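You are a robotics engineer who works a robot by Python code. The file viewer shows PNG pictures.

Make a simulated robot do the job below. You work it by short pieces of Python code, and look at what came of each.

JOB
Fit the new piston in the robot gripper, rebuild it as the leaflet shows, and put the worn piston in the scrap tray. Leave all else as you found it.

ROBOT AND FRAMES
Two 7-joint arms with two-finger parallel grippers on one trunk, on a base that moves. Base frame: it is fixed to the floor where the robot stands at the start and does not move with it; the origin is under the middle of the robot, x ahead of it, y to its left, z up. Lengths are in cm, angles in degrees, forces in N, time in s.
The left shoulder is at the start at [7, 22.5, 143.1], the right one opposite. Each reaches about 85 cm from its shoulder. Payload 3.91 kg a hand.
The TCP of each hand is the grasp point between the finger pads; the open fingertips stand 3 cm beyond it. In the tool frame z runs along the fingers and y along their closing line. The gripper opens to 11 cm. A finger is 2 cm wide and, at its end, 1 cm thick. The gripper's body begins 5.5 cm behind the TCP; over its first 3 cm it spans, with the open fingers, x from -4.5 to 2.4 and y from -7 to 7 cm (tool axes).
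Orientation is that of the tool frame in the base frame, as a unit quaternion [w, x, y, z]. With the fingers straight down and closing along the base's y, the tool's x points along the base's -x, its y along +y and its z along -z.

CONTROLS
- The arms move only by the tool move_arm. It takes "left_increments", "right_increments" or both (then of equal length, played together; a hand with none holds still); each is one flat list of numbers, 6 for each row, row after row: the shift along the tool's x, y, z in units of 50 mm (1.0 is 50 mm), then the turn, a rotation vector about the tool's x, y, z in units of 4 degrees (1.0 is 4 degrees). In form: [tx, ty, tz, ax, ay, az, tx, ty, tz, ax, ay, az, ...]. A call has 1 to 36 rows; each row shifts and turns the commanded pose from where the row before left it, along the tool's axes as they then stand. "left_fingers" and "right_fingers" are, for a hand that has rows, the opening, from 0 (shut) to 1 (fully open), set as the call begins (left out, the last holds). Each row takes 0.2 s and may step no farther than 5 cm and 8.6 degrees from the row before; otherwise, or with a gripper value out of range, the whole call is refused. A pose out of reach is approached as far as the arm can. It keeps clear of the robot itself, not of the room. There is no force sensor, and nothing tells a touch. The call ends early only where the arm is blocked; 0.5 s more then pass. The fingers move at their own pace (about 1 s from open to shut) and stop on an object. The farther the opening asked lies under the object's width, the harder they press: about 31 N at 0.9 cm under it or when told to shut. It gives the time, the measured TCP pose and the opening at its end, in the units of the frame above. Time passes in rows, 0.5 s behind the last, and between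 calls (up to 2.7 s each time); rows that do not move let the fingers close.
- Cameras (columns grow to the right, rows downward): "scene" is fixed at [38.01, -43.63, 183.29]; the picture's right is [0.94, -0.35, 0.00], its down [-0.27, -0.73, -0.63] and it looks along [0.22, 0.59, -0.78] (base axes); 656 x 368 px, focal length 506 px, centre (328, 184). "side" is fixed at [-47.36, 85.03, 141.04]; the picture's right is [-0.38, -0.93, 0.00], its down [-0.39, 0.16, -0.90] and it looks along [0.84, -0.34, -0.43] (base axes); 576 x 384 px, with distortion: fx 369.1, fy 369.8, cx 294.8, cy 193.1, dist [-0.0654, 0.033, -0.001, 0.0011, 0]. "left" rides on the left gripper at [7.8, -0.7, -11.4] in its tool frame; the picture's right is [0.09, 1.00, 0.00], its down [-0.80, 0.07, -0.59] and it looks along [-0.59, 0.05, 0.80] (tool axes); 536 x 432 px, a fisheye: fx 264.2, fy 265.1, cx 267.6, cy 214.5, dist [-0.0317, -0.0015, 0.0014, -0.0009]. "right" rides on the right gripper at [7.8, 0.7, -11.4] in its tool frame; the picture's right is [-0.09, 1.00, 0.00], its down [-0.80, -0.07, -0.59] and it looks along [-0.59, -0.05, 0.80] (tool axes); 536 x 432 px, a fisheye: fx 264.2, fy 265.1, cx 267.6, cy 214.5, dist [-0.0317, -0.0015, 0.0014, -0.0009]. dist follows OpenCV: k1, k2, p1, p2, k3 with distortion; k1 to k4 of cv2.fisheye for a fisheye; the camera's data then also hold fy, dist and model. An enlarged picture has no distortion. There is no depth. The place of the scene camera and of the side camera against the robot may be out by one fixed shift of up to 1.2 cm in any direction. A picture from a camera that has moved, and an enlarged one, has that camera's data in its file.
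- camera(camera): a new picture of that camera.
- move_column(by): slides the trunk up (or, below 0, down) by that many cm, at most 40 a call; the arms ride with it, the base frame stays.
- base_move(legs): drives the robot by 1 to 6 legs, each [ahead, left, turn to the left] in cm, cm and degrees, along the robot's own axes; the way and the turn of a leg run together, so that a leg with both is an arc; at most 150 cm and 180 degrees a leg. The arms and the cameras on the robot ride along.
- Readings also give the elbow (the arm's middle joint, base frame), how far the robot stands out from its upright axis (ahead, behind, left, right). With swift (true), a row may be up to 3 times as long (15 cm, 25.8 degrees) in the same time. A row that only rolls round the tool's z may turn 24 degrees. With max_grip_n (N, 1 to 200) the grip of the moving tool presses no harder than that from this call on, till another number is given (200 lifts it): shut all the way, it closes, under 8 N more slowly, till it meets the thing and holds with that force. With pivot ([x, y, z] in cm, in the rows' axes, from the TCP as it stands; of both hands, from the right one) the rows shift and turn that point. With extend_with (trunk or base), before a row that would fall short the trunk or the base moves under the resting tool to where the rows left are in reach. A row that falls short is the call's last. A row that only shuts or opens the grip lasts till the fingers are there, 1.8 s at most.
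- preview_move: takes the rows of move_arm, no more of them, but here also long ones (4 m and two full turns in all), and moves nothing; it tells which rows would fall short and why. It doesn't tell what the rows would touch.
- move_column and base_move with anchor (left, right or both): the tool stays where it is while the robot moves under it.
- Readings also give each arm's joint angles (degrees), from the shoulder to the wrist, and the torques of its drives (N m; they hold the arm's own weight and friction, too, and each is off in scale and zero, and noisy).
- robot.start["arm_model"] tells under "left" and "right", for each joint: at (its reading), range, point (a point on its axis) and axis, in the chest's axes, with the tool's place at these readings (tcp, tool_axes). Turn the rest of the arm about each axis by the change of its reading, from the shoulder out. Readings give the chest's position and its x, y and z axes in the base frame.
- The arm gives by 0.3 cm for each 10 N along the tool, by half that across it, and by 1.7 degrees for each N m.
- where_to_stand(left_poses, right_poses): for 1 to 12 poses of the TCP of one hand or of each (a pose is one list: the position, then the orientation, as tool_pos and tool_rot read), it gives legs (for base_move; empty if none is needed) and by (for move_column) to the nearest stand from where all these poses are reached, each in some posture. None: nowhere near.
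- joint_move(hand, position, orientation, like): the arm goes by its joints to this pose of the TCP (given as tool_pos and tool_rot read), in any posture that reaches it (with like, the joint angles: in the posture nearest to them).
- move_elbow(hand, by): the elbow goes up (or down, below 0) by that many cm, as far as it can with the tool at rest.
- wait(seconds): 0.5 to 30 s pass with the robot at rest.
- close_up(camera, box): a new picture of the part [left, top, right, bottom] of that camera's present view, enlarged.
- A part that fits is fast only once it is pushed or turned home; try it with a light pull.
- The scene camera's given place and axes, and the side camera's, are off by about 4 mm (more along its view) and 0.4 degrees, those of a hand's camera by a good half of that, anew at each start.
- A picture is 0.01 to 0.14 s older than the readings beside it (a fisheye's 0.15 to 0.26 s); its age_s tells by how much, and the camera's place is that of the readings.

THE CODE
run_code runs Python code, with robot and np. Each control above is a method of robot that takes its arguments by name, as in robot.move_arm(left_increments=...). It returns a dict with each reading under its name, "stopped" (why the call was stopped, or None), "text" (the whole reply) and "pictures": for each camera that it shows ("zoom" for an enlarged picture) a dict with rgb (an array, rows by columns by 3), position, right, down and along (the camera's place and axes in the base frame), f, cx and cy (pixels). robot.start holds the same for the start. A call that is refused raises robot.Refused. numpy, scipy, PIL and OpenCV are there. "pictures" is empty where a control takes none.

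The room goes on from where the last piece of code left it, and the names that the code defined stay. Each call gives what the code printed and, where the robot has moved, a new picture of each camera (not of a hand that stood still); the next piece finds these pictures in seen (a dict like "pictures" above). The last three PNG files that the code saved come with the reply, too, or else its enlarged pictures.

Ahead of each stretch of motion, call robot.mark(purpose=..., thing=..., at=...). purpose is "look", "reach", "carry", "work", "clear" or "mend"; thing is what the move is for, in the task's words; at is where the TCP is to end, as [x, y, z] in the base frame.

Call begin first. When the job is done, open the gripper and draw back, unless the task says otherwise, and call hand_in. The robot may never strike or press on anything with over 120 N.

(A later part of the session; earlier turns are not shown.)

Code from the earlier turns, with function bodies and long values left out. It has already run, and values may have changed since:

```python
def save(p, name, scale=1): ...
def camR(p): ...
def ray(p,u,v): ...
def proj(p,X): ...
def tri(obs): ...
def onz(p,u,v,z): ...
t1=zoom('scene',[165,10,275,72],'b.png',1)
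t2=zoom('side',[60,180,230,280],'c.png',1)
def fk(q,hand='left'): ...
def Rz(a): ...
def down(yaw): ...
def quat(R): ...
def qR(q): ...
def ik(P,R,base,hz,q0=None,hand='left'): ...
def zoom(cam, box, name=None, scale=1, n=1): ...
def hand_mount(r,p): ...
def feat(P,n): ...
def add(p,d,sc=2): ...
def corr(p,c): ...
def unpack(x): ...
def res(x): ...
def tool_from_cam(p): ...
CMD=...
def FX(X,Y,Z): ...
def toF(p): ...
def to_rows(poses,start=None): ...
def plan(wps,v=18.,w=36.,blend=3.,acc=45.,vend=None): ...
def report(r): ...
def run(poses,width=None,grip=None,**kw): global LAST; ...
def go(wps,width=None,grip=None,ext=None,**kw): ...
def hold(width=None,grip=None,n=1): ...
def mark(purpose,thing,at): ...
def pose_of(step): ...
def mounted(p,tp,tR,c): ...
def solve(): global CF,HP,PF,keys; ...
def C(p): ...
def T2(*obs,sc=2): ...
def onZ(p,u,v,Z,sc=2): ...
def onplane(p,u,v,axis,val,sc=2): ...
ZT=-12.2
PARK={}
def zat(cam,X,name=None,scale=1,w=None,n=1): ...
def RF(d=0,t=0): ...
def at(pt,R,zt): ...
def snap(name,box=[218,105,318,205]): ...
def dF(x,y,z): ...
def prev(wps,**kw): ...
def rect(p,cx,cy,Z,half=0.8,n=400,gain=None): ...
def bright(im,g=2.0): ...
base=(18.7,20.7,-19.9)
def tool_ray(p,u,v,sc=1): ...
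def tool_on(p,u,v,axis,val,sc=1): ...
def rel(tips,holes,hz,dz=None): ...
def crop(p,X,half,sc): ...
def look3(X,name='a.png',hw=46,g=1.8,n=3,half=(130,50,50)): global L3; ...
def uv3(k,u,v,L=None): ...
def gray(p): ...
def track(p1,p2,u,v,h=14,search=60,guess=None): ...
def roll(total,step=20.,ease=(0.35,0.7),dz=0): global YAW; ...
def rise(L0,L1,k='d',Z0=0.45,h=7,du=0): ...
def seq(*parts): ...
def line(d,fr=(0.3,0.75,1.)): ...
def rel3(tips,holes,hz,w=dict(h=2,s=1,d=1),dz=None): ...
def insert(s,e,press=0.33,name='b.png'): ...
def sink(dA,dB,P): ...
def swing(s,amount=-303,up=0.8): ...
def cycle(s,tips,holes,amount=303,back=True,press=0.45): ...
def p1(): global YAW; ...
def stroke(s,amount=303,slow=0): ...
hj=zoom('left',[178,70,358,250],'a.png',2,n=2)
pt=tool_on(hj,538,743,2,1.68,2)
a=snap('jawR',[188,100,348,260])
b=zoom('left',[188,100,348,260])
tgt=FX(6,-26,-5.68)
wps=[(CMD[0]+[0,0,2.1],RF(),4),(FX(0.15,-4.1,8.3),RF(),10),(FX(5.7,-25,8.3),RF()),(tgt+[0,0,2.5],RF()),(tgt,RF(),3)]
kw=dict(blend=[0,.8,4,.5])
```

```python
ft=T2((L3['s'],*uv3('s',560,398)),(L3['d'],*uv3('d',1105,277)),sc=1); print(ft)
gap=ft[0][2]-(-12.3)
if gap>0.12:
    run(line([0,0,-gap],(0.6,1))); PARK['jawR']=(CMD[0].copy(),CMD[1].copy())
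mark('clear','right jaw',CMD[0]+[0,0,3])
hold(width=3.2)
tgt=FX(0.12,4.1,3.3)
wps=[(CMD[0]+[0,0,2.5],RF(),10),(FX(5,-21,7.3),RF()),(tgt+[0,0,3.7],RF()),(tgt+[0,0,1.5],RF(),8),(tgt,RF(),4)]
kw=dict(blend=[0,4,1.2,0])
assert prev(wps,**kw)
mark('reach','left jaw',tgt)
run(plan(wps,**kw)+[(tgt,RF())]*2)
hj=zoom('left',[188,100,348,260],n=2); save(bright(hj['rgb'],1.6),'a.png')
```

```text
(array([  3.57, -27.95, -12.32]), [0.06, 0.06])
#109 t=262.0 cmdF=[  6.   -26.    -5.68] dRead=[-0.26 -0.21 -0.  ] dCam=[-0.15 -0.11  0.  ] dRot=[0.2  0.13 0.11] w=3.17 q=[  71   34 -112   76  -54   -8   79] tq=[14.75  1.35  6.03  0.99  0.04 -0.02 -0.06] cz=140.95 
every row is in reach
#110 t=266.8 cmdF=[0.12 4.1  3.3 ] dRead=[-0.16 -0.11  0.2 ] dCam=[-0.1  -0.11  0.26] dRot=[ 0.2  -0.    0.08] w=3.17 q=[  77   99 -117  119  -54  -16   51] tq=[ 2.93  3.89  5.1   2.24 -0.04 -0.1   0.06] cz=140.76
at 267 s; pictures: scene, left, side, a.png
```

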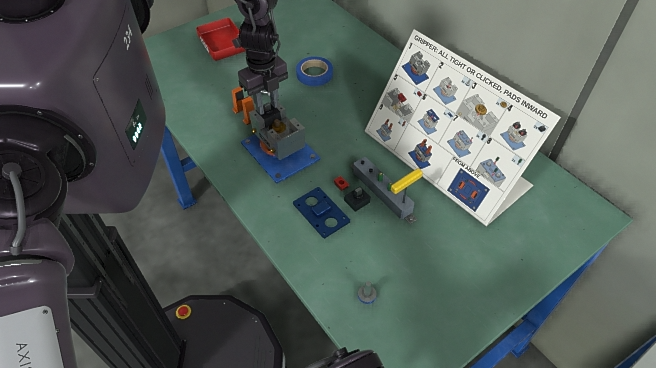

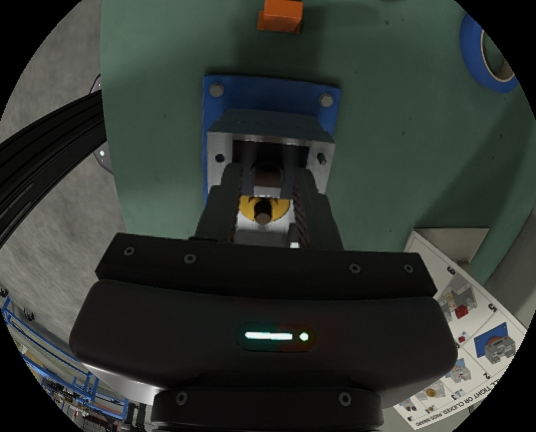

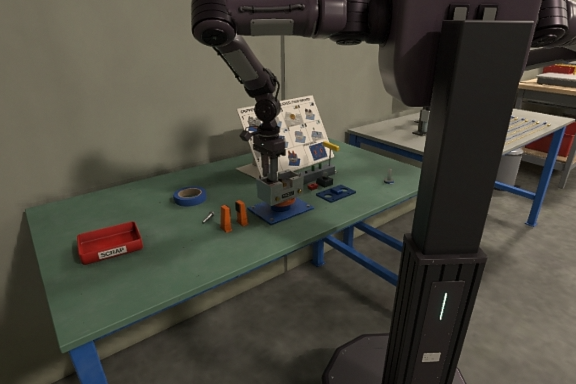

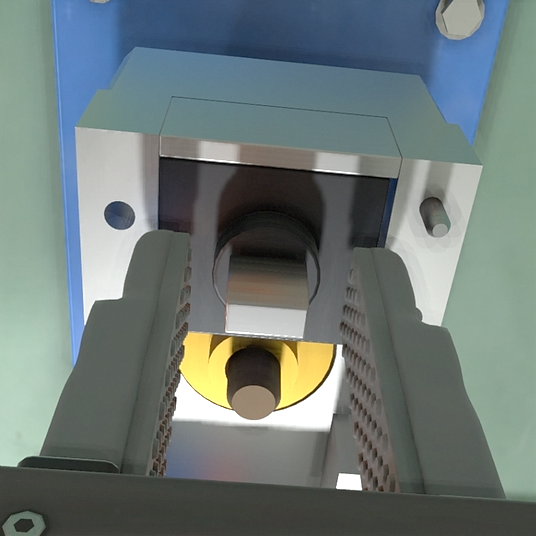

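```python
hold(width=0)
a=snap('jawL',[188,100,348,260])
tgt=FX(8,14.5,-5.68)
wps=[(CMD[0]+[0,0,0.8],RF(),1.5),(CMD[0]+[0,0,2.9],RF(),4),(FX(0.12,4.1,8.3),RF(),10),(FX(8,14.5,8.3),RF()),(tgt+[0,0,2.5],RF()),(tgt,RF(),3)]
kw=dict(blend=[0,0,.8,3,.5])
assert prev(wps,**kw)
mark('carry','left jaw',tgt)
run(plan(wps,**kw)+[(tgt,RF())])
PARK['jawL']=(CMD[0].copy(),CMD[1].copy())
b=zoom('left',[188,100,348,260])
save(bright(np.hstack([a['rgb'],b['rgb']]),1.6),'c.png')
sK=zat('scene',FX(0,0,-2),'a.png',2,n=3)
dK=zat('side',FX(2,6,-4),'b.png',2,n=3)
```

```text
#111 t=267.5 cmdF=[0.12 4.1  3.3 ] dRead=[-0.15 -0.09  0.15] dCam=[-0.09 -0.09  0.21] dRot=[0.24 0.04 0.09] w=1.58 q=[  77   99 -117  119  -54  -16   51] tq=[ 2.38  3.15  5.23  1.98 -0.16 -0.1   0.08] cz=140.76 
every row is in reach
#112 t=272.3 cmdF=[ 8.   14.5  -5.68] dRead=[-0.16 -0.04  0.31] dCam=[-0.14 -0.04  0.31] dRot=[0.25 0.19 0.11] w=1.57 q=[  70   88 -127   87  -34    1   37] tq=[ 4.95  6.48  5.23 -0.29 -0.08 -0.08 -0.03] cz=140.78
at 272 s; pictures: scene, left, side, c.png, a.png, b.png
```

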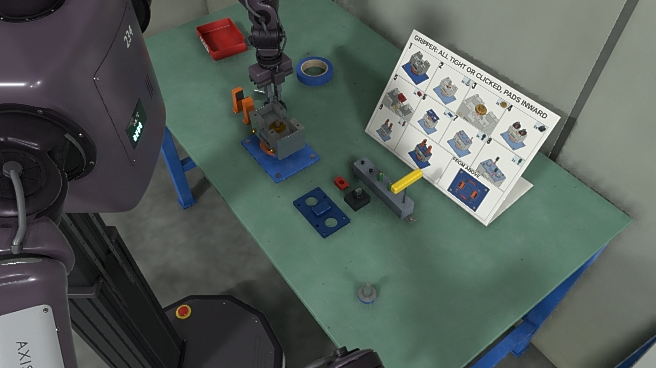

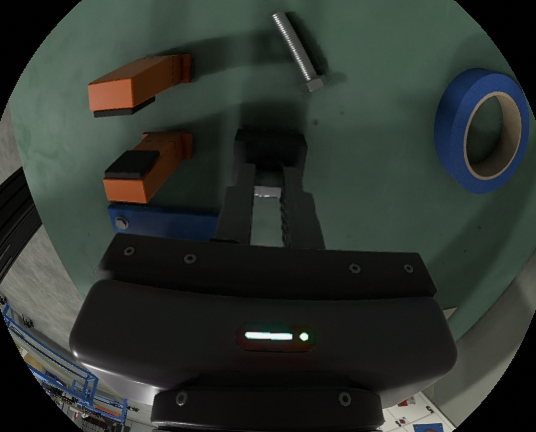

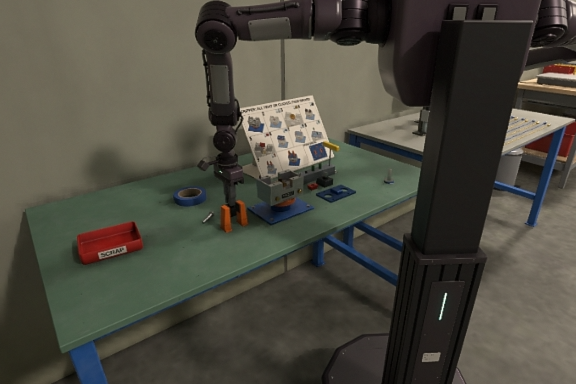

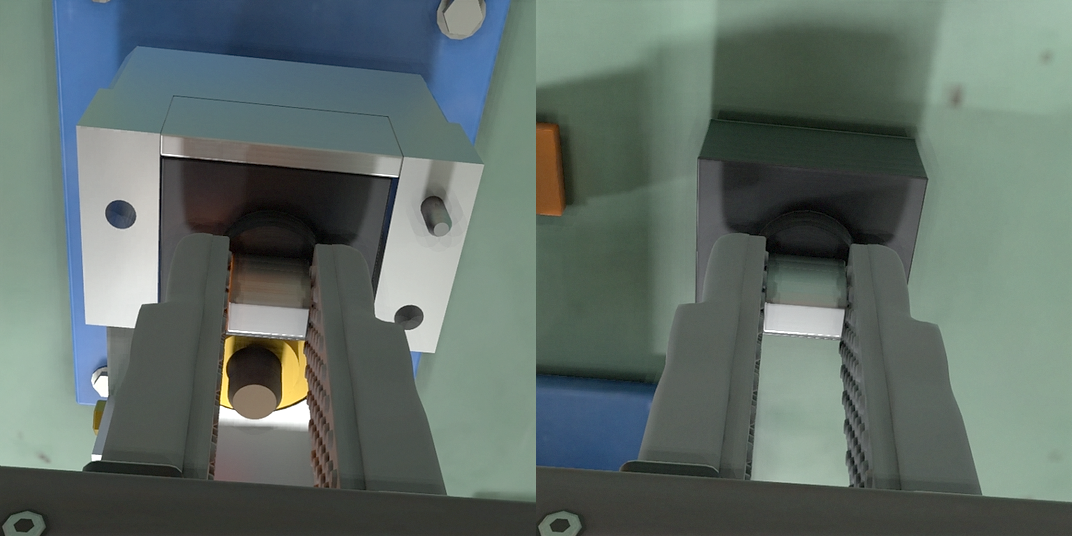

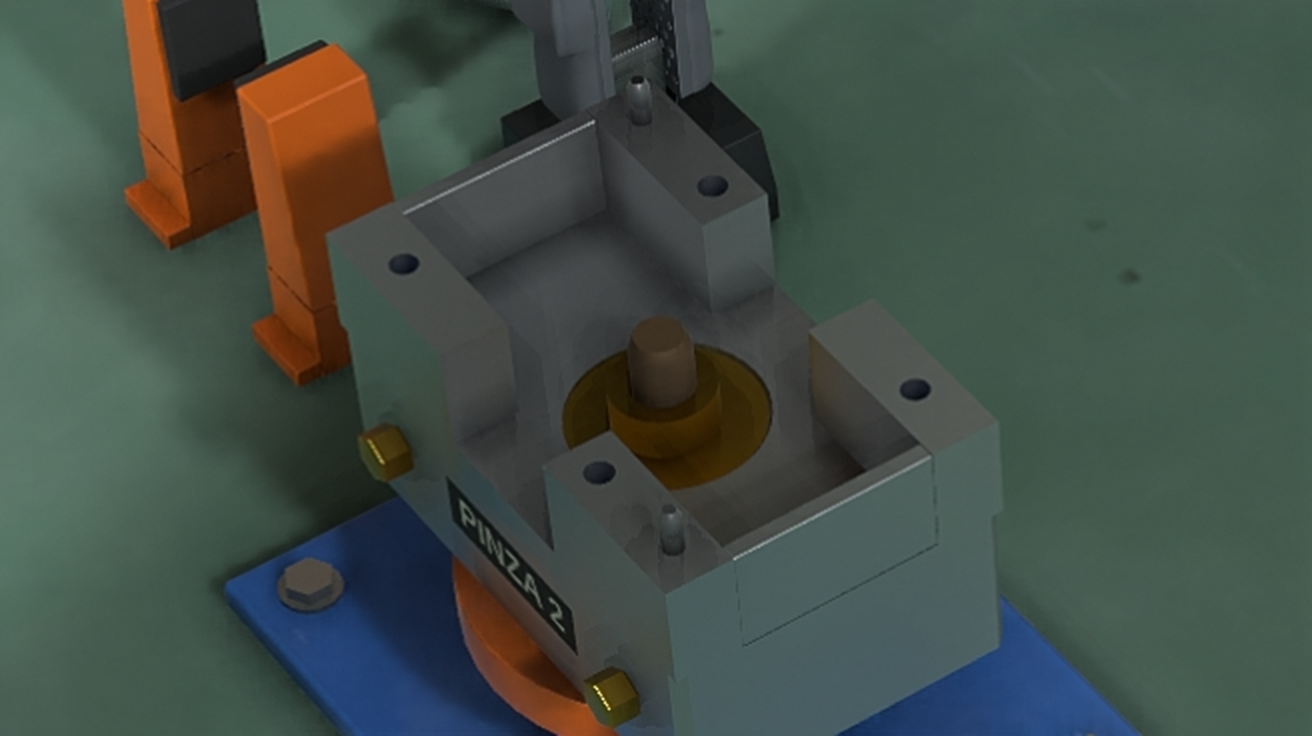

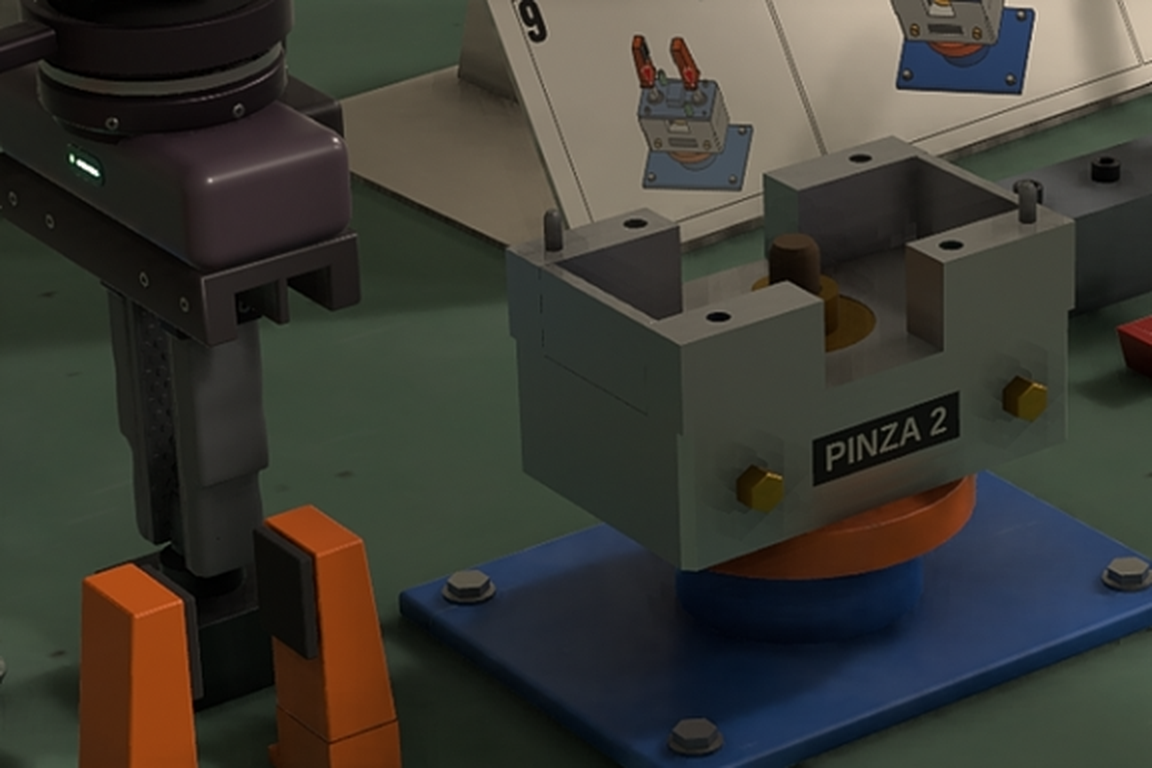

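```python
print('hub top',onplane(sK,663,386,1,0),'hub dia',np.linalg.norm(onZ(sK,607,388,-2.3)-onZ(sK,720,384,-2.3)),'flange',onplane(sK,667,414,1,0),np.linalg.norm(onZ(sK,563,418,-3.3)-onZ(sK,772,410,-3.3)),'rod',T2((sK,659,333),(dK,794,240)),np.linalg.norm(onZ(sK,628,370,-1.5)-onZ(sK,695,368,-1.5)))
mark('clear','left jaw',CMD[0]+[0,0,3])
hold(width=3.6)
tgt=FX(0.15,0.0,-0.3)
wps=[(CMD[0]+[0,0,2.5],RF(),10),(FX(7.5,14,5.5),RF()),(FX(0.15,0,5.5),RF()),(FX(0.15,0,2.6),RF(),8),(FX(0.15,0,0.9),RF(),4)]
kw=dict(blend=[0,3,1.4,0])
assert prev(wps,**kw)
mark('reach','brass cap',tgt)
run(plan(wps,**kw)+[(wps[-1][0],RF())]*2)
hq=zoom('left',[218,110,318,210],n=2); save(bright(hq['rgb'],1.4),'a.png',1.5)
```

```text
hub top [-0.02  0.   -2.41] hub dia 2.391950240245437 flange [-0.    0.   -3.25] 4.45426725534649 rod (array([ 0.  , -0.04, -0.86]), [0.01, 0.01]) 1.4094802441070136
#113 t=273.1 cmdF=[ 8.   14.5  -5.68] dRead=[-0.01 -0.23  0.23] dCam=[-0.11 -0.08  0.25] dRot=[-0.06 -0.15  0.2 ] w=3.55 q=[  70   88 -127   88  -33    1   37] tq=[ 3.76  5.68  4.01 -0.56  0.06 -0.03 -0.02] cz=140.83 
every row is in reach
#114 t=277.0 cmdF=[0.15 0.   0.9 ] dRead=[-0.24 -0.17  0.15] dCam=[-0.11 -0.1   0.  ] dRot=[ 0.14 -0.03  0.21] w=3.55 q=[  69   89 -112  117  -50  -18   58] tq=[ 3.73  5.21  4.47  2.41  0.02  0.08 -0.08] cz=140.82
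at 277 s; pictures: scene, left, side, a.png
```

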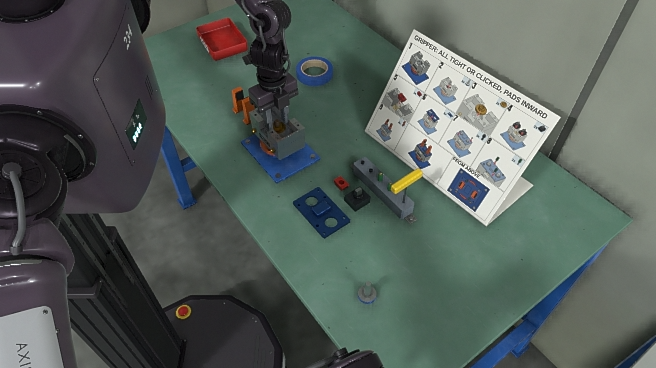

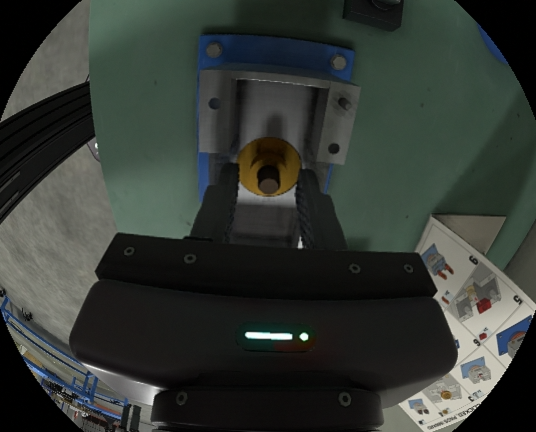

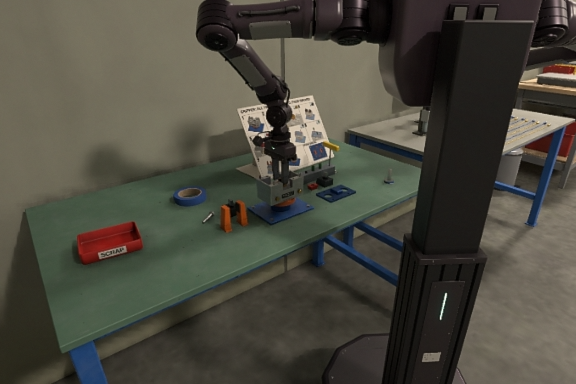

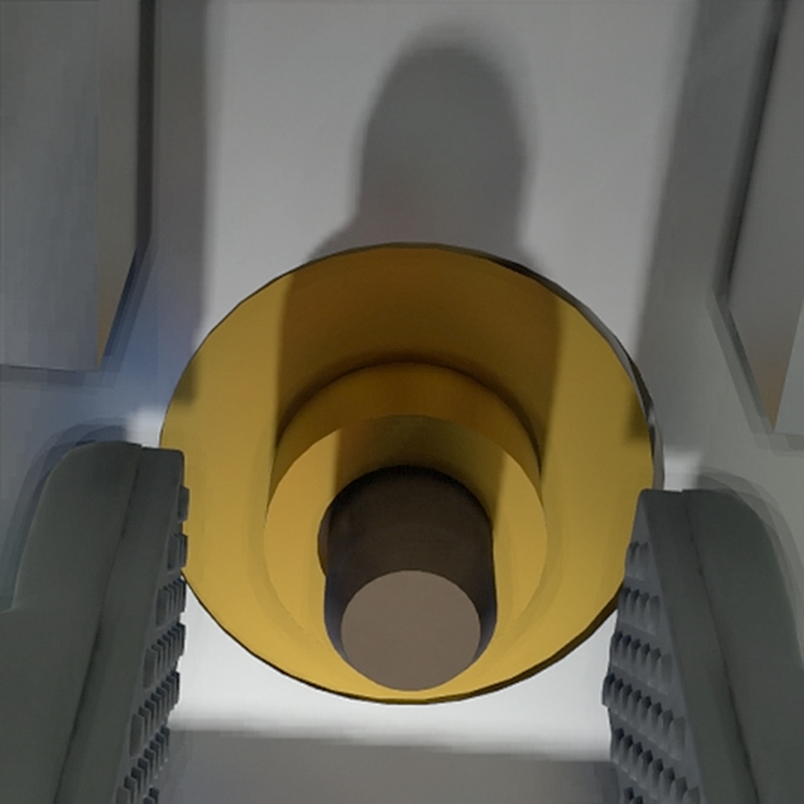

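```python
pt=tool_on(hq,406,543,2,0.9+0.1+2.4,1.5); print(pt)
tgt=CMD[0]+dF(pt[1],pt[0]*0.7,-1.15)
mark('reach','brass cap',tgt)
run(line(tgt-CMD[0],(0.3,0.7,1)))
hold(width=0)
a=snap('cap',[218,130,318,230])
mark('work','brass cap',CMD[0]+[0,0,0.6])
run(line([0,0,0.6],(0.15,0.35,0.65,1,1,1)))
b=zoom('left',[218,130,318,230])
save(bright(np.hstack([a['rgb'],b['rgb']]),1.4),'a.png')
s=zat('scene',FX(0,0,-1),'b.png')
```

```text
[0.06 0.02 3.4 ]
#115 t=278.0 cmdF=[ 0.17  0.04 -0.25] dRead=[-0.28 -0.1   0.21] dCam=[-0.09 -0.17  0.19] dRot=[ 0.09 -0.12  0.09] w=3.55 q=[  68   88 -113  115  -48  -19   57] tq=[ 3.48  4.43  4.51  2.04  0.14 -0.16 -0.06] cz=140.82 
#116 t=278.8 cmdF=[ 0.17  0.04 -0.25] dRead=[-0.24 -0.17  0.21] dCam=[-0.15 -0.09  0.22] dRot=[0.07 0.06 0.06] w=2.3 q=[  68   88 -113  115  -48  -18   57] tq=[ 4.67  5.4   5.4   2.23  0.24 -0.38  0.03] cz=140.82 
#117 t=280.1 cmdF=[0.17 0.04 0.35] dRead=[-0.14 -0.02  0.01] dCam=[-0.19 -0.08  0.05] dRot=[0.1 0.1 0.1] w=2.3 q=[  68   88 -112  116  -49  -18   57] tq=[ 4.96  5.03  5.19  2.27  0.06 -0.34 -0.04] cz=140.82
at 280 s; pictures: scene, left, side, a.png, b.png
```

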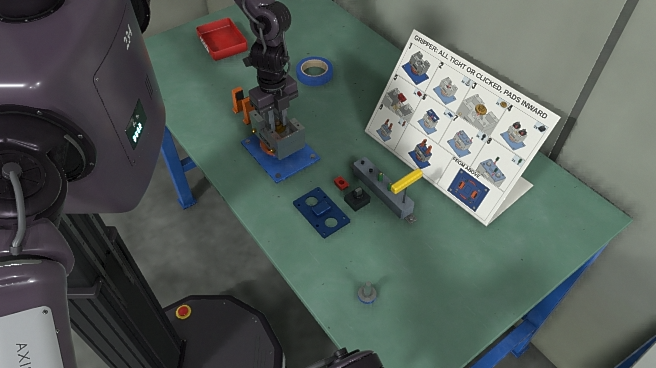

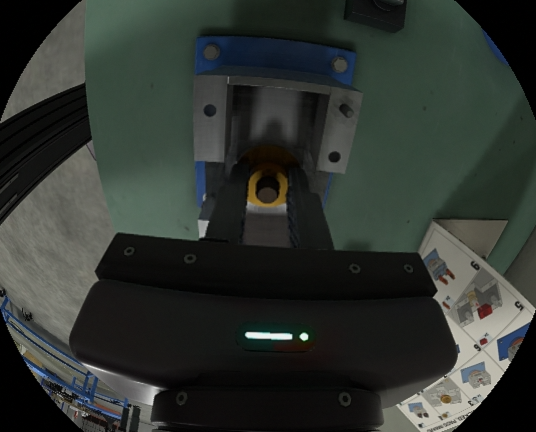

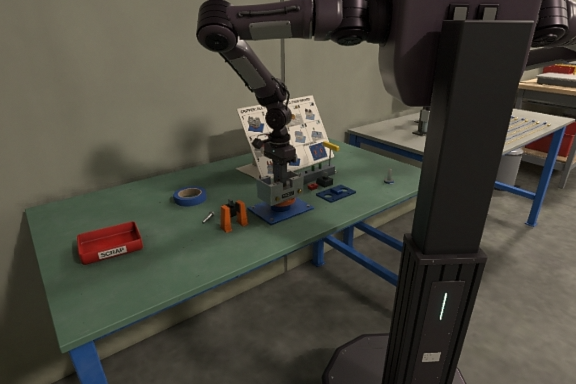

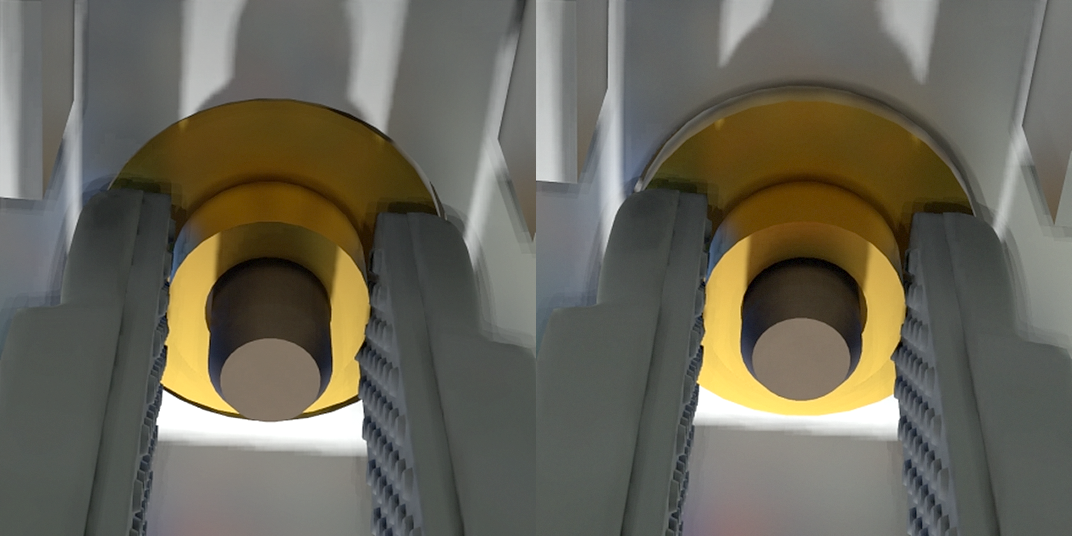

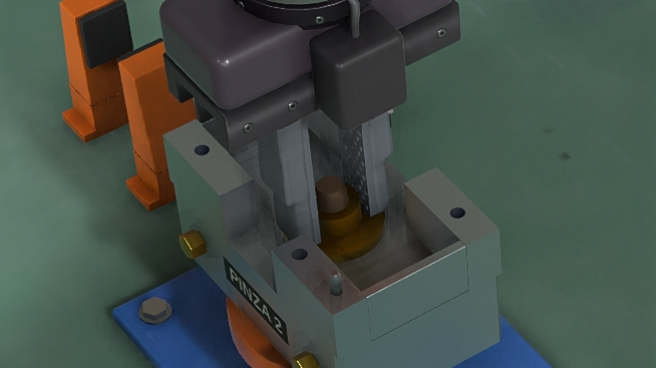

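```python
tgt=FX(-8.5,15,-7.3)
wps=[(CMD[0]+[0,0,2.8],RF(),3),(FX(0.17,0.04,5.6),RF(),10),(FX(-8,14.5,5.4),RF()),(tgt+[0,0,2],RF()),(tgt,RF(),6)]
kw=dict(blend=[0,.8,3.5,.5])
assert prev(wps,**kw)
mark('carry','brass cap',tgt)
run(plan(wps,**kw)+[(tgt,RF())])
im=look3(FX(-8.5,15,ZT+1.5),half=(250,70,70),hw=90,g=1.4)
sL=zat('scene',FX(0,0,-2),'b.png',2,n=3)
```

```text
every row is in reach
#118 t=284.1 cmdF=[-8.5 15.  -7.3] dRead=[-0.1  -0.07  0.04] dCam=[ 0.08 -0.09  0.1 ] dRot=[ 0.04 -0.06  0.11] w=2.3 q=[  56   95 -134  107  -12  -14   36] tq=[-0.84  7.99  0.52  1.53 -0.08 -0.15  0.03] cz=141.27
at 284 s; pictures: scene, left, side, a.png, b.png
```

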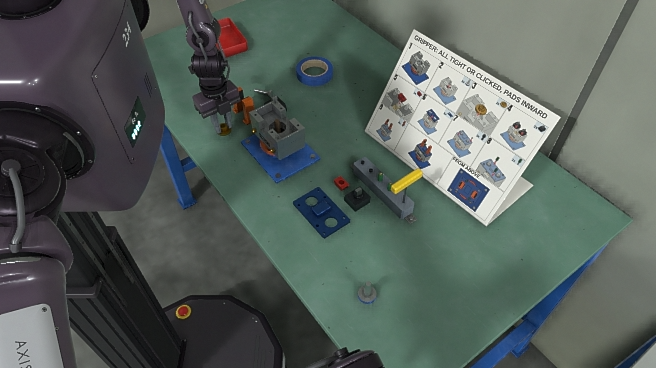

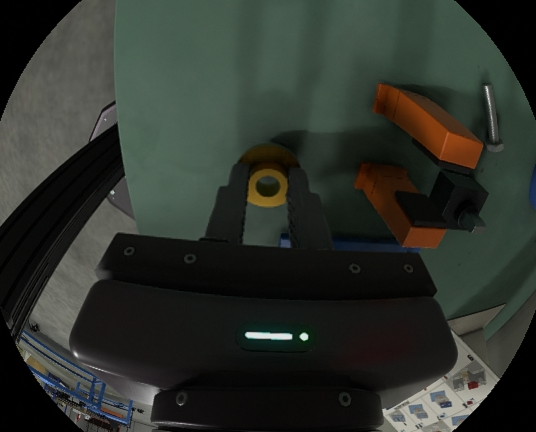

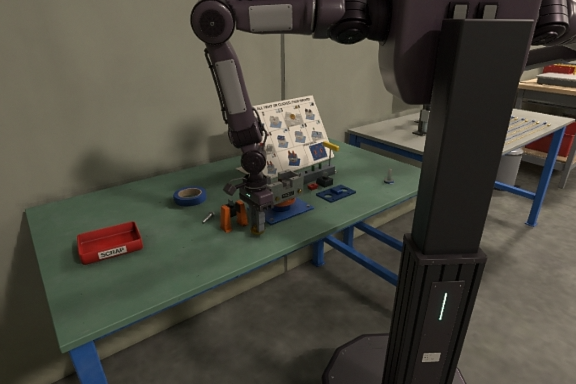

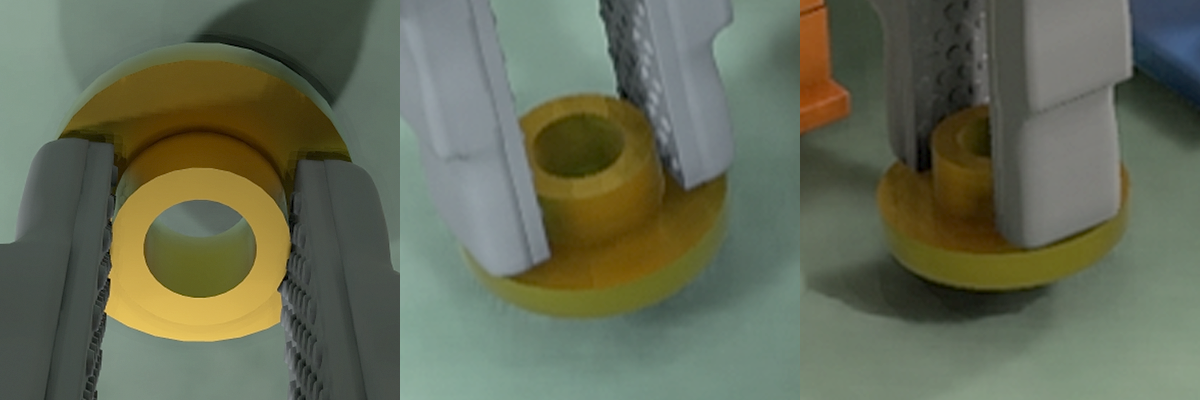

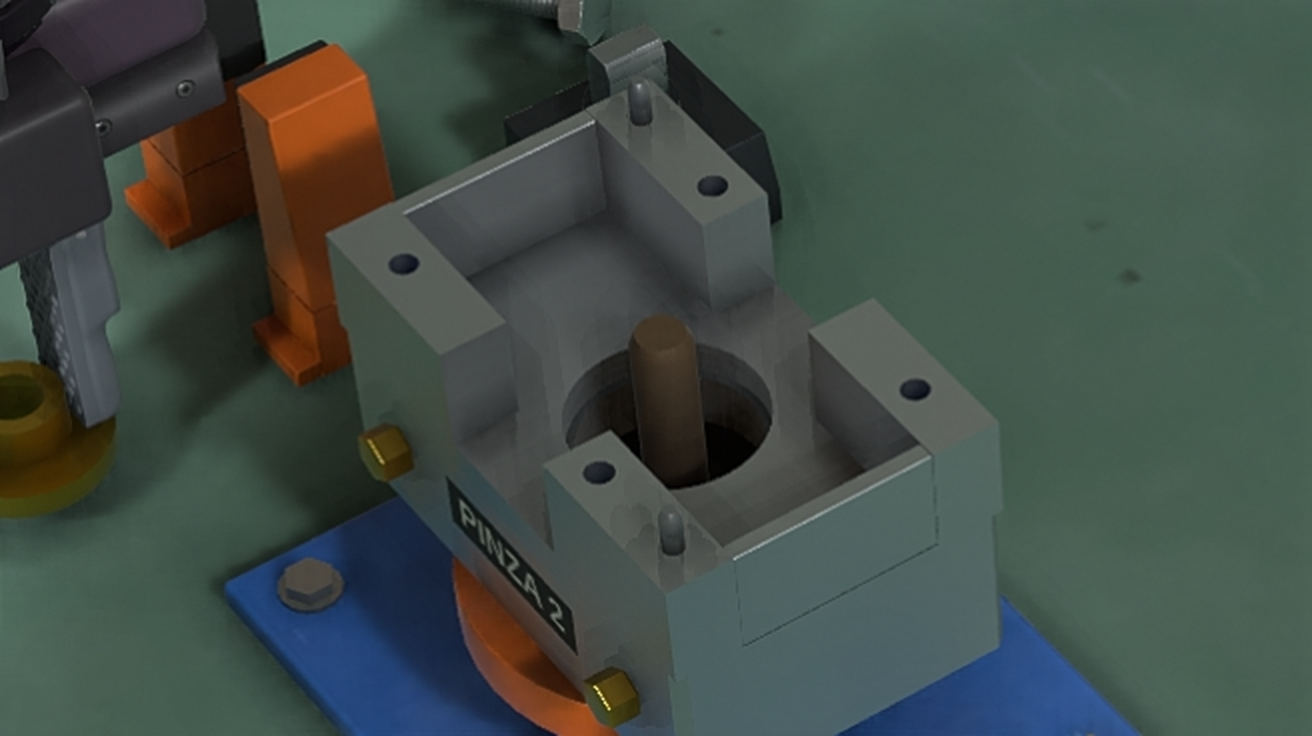

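```python
mark('carry','brass cap',CMD[0]-[0,0,1.15])
run(line([0,0,-1.15],(0.3,0.65,0.9,1)))
PARK['cap']=(CMD[0].copy(),CMD[1].copy())
mark('clear','brass cap',CMD[0]+[0,0,3])
hold(width=3.3)
tgt=FX(0.17,0.06,-0.15)
wps=[(CMD[0]+[0,0,2.5],RF(),10),(FX(-8,14.5,5.0),RF()),(FX(0.17,0.06,5.3),RF()),(FX(0.17,0.06,2.6),RF(),8),(tgt,RF(),5)]
kw=dict(blend=[0,3,1.4,0])
assert prev(wps,**kw)
mark('reach','worn piston',tgt)
run(plan(wps,**kw)+[(tgt,RF())]*2)
hq=zoom('left',[218,120,318,220],n=2); save(bright(hq['rgb'],1.6),'a.png',1.5)
t1['cam']='scene'; t2['cam']='side'
for n,a,b in [('front right',(283,250),(279,220)),('front left',(188,101),(68,276)),('back left',(375,46),(62,207)),('back right',(489,188),(256,162))]:
    print(n,*T2((t1,*a),(t2,*b),sc=1))
```

```text
#119 t=285.0 cmdF=[-8.5  15.   -8.45] dRead=[-0.21  0.    0.16] dCam=[ 0.02 -0.04  0.06] dRot=[0.1  0.02 0.1 ] w=2.3 q=[  55   92 -136  105  -10  -14   38] tq=[-0.51  7.49  0.68  1.95  0.14 -0.19  0.01] cz=141.27 
#120 t=286.0 cmdF=[-8.5  15.   -8.45] dRead=[-0.11 -0.08  0.18] dCam=[-0.02 -0.12  0.1 ] dRot=[0.04 0.08 0.07] w=3.32 q=[  55   92 -136  105  -10  -14   38] tq=[-0.88  7.98  0.74  1.69  0.04 -0.1   0.03] cz=141.27 
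every row is in reach
#121 t=289.8 cmdF=[ 0.17  0.06 -0.15] dRead=[-0.13 -0.05  0.08] dCam=[-0.09 -0.08  0.09] dRot=[ 0.13 -0.    0.1 ] w=3.32 q=[ 52  87 -98 114 -47 -19  56] tq=[ 3.85  7.47  4.78  2.76 -0.02  0.07 -0.09] cz=141.68 
front right [ 4.64 45.05 -8.7 ] [0.08, 0.08]
front left [ 7.08 60.52 -8.89] [0.07, 0.07]
back left [18.1  58.84 -8.69] [0.06, 0.06]
back right [16.28 43.41 -8.89] [0.07, 0.07]
at 290 s; pictures: scene, left, side, a.png
```

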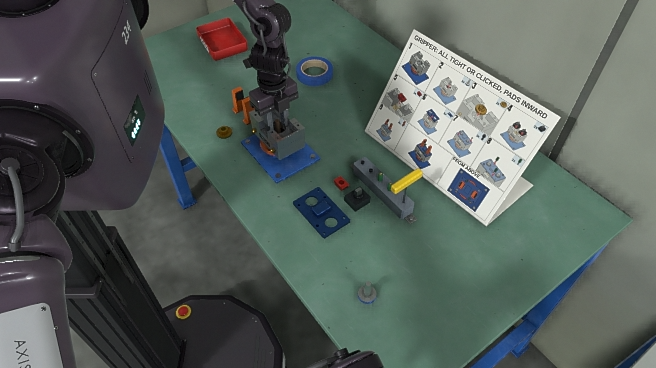

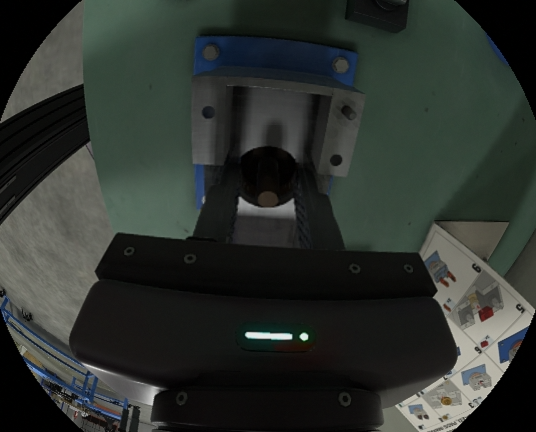

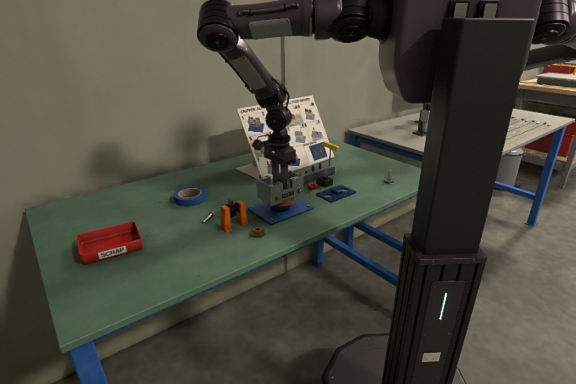

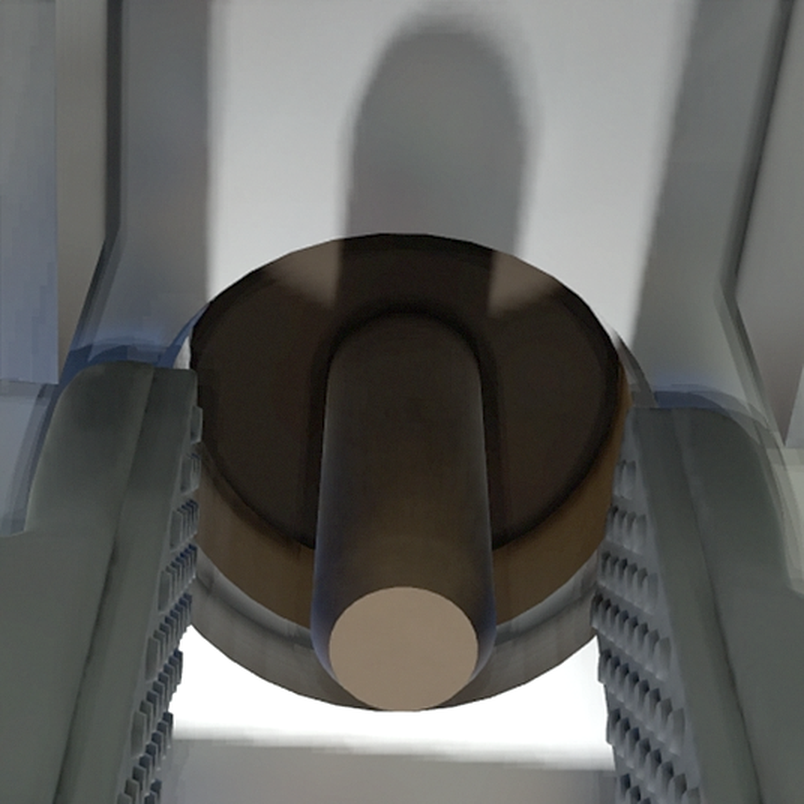

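```python
hold(width=0)
a=snap('piston',[218,120,318,220])
mark('work','worn piston',CMD[0]+[0,0,0.8])
run(line([0,0,0.8],(0.15,0.35,0.65,1,1,1)))
b=zoom('left',[218,120,318,220])
save(bright(np.hstack([a['rgb'],b['rgb']]),1.6),'a.png')
for z in (7.3,0,-5.8):
    prev([(FX(0.17,0.06,7.3),RF()),(FX(10,49.5,7.3),RF())]+([(FX(10,49.5,z),RF())] if z<7 else []))
for hz in (141,136,133,130,127): print(hz,[ (round(float(e),1),int(m)) for q,e,m in [ik(FX(10,49.5,z),RF(),base,hz,q0=[40,100,-100,80,-10,10,10]) for z in (7.3,0,-5.8)]])
```

```text
#122 t=290.5 cmdF=[ 0.17  0.06 -0.15] dRead=[-0.13 -0.15  0.23] dCam=[-0.17 -0.2   0.17] dRot=[ 0.12 -0.05  0.13] w=1.26 q=[ 52  87 -98 114 -47 -19  57] tq=[ 4.36  7.61  4.73  2.75  0.05 -0.12 -0.03] cz=141.68 
#123 t=291.8 cmdF=[0.17 0.06 0.65] dRead=[-0.12 -0.18  0.12] dCam=[-0.16 -0.16  0.15] dRot=[0.12 0.04 0.11] w=1.25 q=[ 53  88 -97 115 -49 -19  57] tq=[ 4.2   7.19  4.46  2.65  0.04 -0.09 -0.01] cz=141.68 
every row is in reach
left hand would fall short: row 19, 20 (row 19: joint 4 at its end (1 is at the shoulder); short by 2.4 cm and 0.0 degrees; the last pose is in reach with the trunk moved by -5.0 cm; with extend_with the robot looks for a place from which the rows are in reach)
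left hand would fall short: row 19, 20, 21, 22 (row 19: the arm is stretched; short by 2.3 cm and 0.0 degrees; the last pose is in reach with the trunk moved by -15.0 cm; with extend_with the robot looks for a place from which the rows are in reach)
141 [(0.0, 20), (1.8, 5), (4.1, 5)]
136 [(0.0, 33), (0.1, 5), (2.1, 5)]
133 [(0.0, 35), (0.0, 22), (1.0, 5)]
130 [(0.0, 36), (0.0, 30), (0.1, 5)]
127 [(0.0, 37), (0.0, 35), (0.0, 23)]
at 292 s; pictures: scene, left, side, a.png
```

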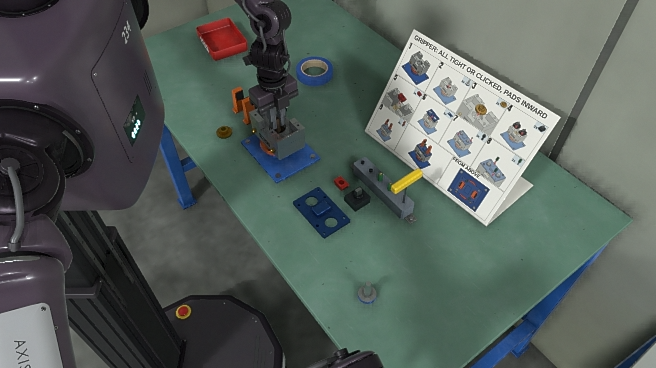

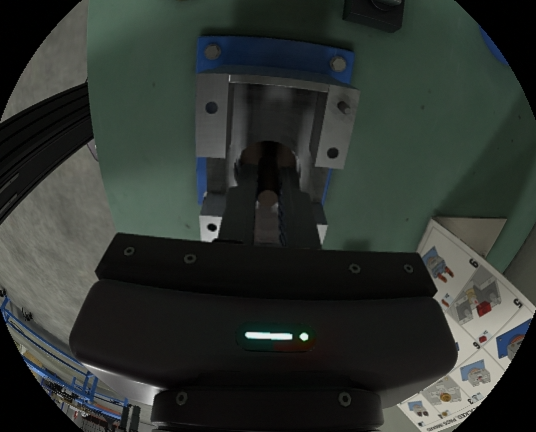

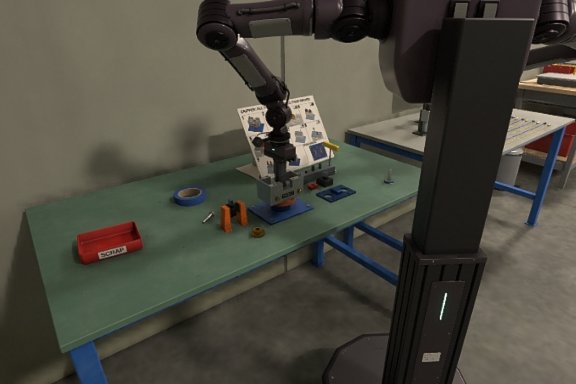

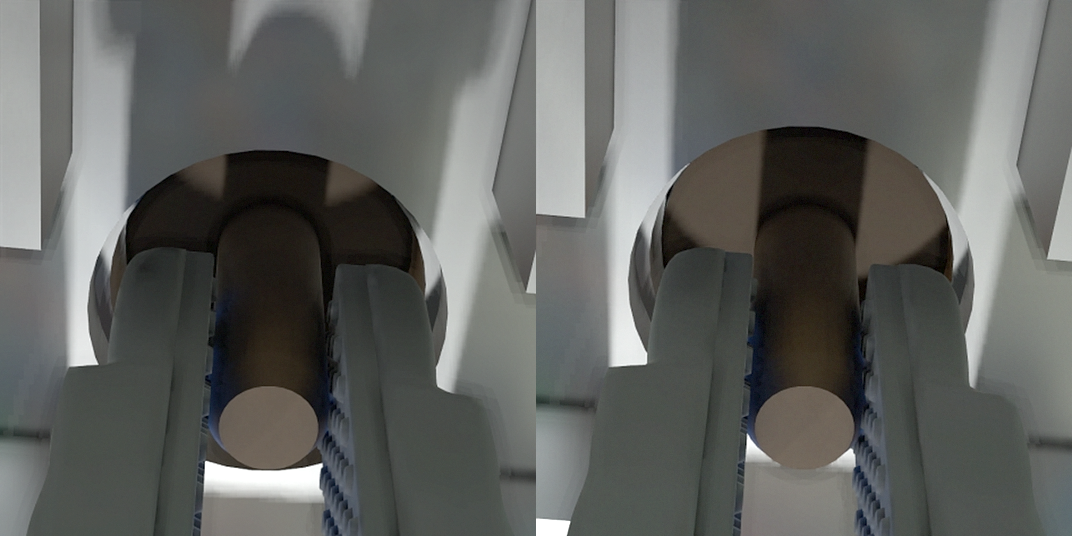

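```python
tgt=FX(9.5,49.2,7.2)
wps=[(CMD[0]+[0,0,2.6],RF(),4),(FX(0.17,0.06,7.5),RF(),12),(tgt,RF(),20)]
kw=dict(blend=[0,1.0])
assert prev(wps,**kw)
mark('carry','worn piston',tgt-[0,0,13])
run(plan(wps,**kw)+[(tgt,RF())])
hb_=zoom('left',[168,40,368,240],'a.png')
sM=zat('scene',FX(0,0,-2),'b.png',2,n=3)
```

```text
every row is in reach
#124 t=298.9 cmdF=[ 9.5 49.2  7.2] dRead=[-0.18 -0.02  0.24] dCam=[-0.24 -0.16  0.21] dRot=[ 0.1  -0.04 -0.01] w=1.25 q=[-14  85 -90  25  26  57  59] tq=[-2.48 22.1  -0.62 -7.01  0.11 -0.15  0.06] cz=141.14
at 299 s; pictures: scene, left, side, a.png, b.png
```

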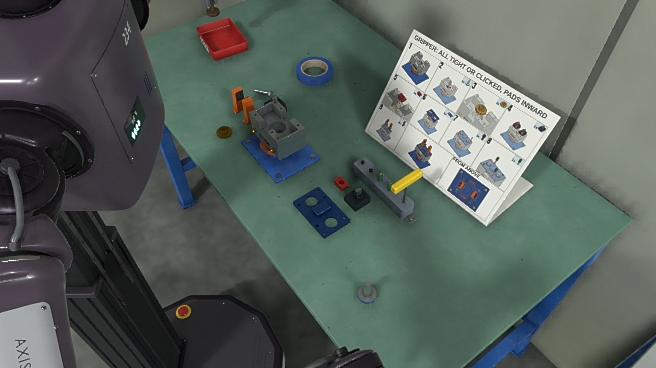

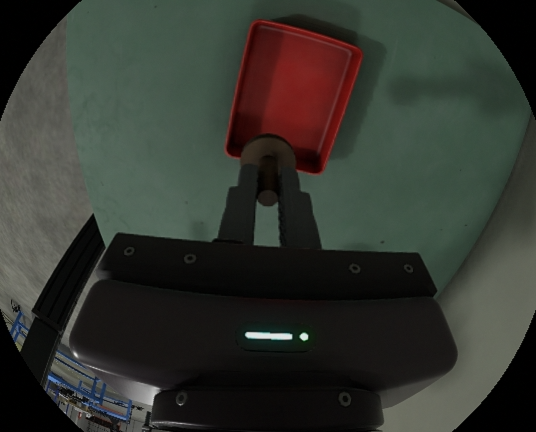

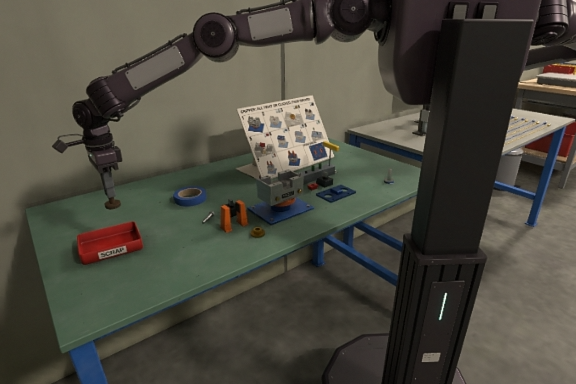

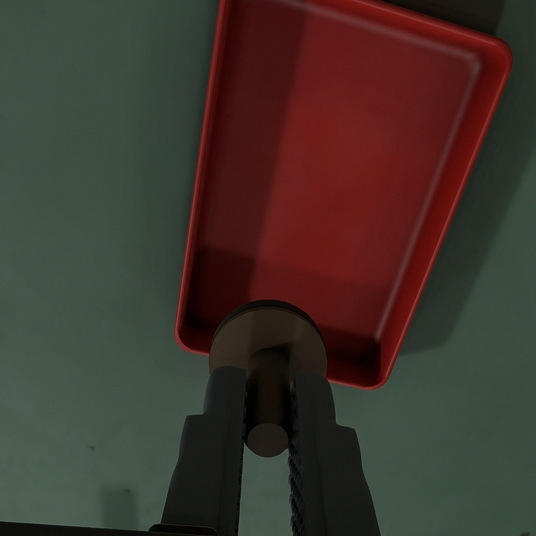

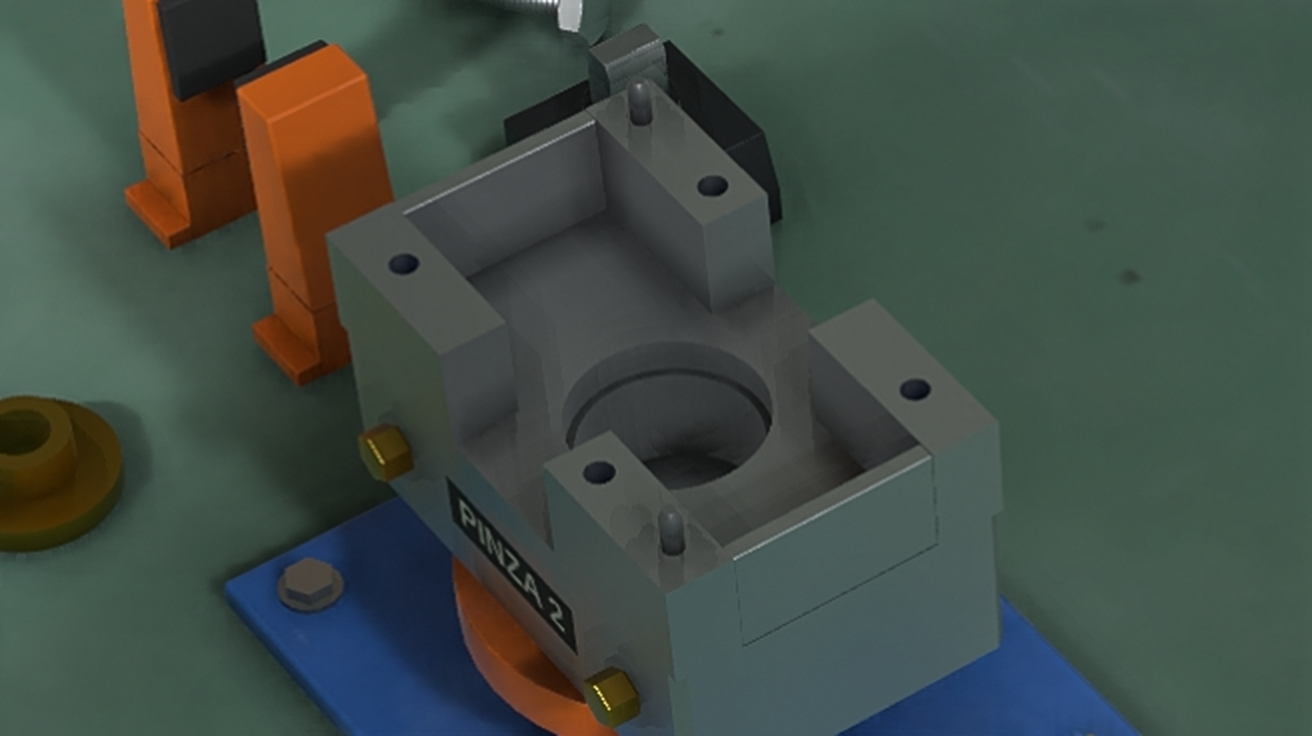

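```python
print('tray by hand cam',onZ(hb_,180,346,-8.8,1),onZ(hb_,383,386,-8.8,1))
mark('carry','worn piston',CMD[0]-[0,0,13])
r=robot.move_column(by=-13.0); LAST=r; CMD[0]=CMD[0]-[0,0,13]; report(r)
im=look3(FX(9.5,49.2,ZT+1.5),half=(250,70,90),hw=110,g=1.4)
for hz in (141,136,131): print(hz,[ (round(float(e),1),int(m),np.round(q)) for q,e,m in [ik(FX(-8.4,-47,z),RF(),base,hz,q0=[70,30,-110,80,-50,-10,90]) for z in (-6.1,4)]])
```

```text
tray by hand cam [ 5.16 44.86 -8.8 ] [16.48 43.52 -8.8 ]
#125 t=301.1 cmdF=[ 9.5 49.2 -5.8] dRead=[-0.4  -0.09  0.42] dCam=[-0.32 -0.04  0.33] dRot=[ 0.07 -0.02  0.13] w=1.25 q=[-14  85 -91  24  29  57  61] tq=[-2.09 20.52 -1.1  -6.78 -0.11 -0.06 -0.03] cz=128.26 
141 [(0.0, 15, array([ 33.,  -7., -37.,  47., -51., -71.,  31.])), (0.0, 16, array([  81.,   -2., -111.,   63.,  -67.,    1.,  104.]))]
136 [(0.0, 16, array([  70.,   -4., -104.,   52.,  -68.,   -9.,   93.])), (0.0, 17, array([  90.,   -1., -115.,   71.,  -67.,    8.,  110.]))]
131 [(0.0, 16, array([  80.,   -2., -111.,   63.,  -67.,    1.,  104.])), (0.0, 18, array([  99.,   -1., -117.,   77.,  -66.,   15.,  115.]))]
at 301 s; pictures: scene, right, left, side, a.png
```

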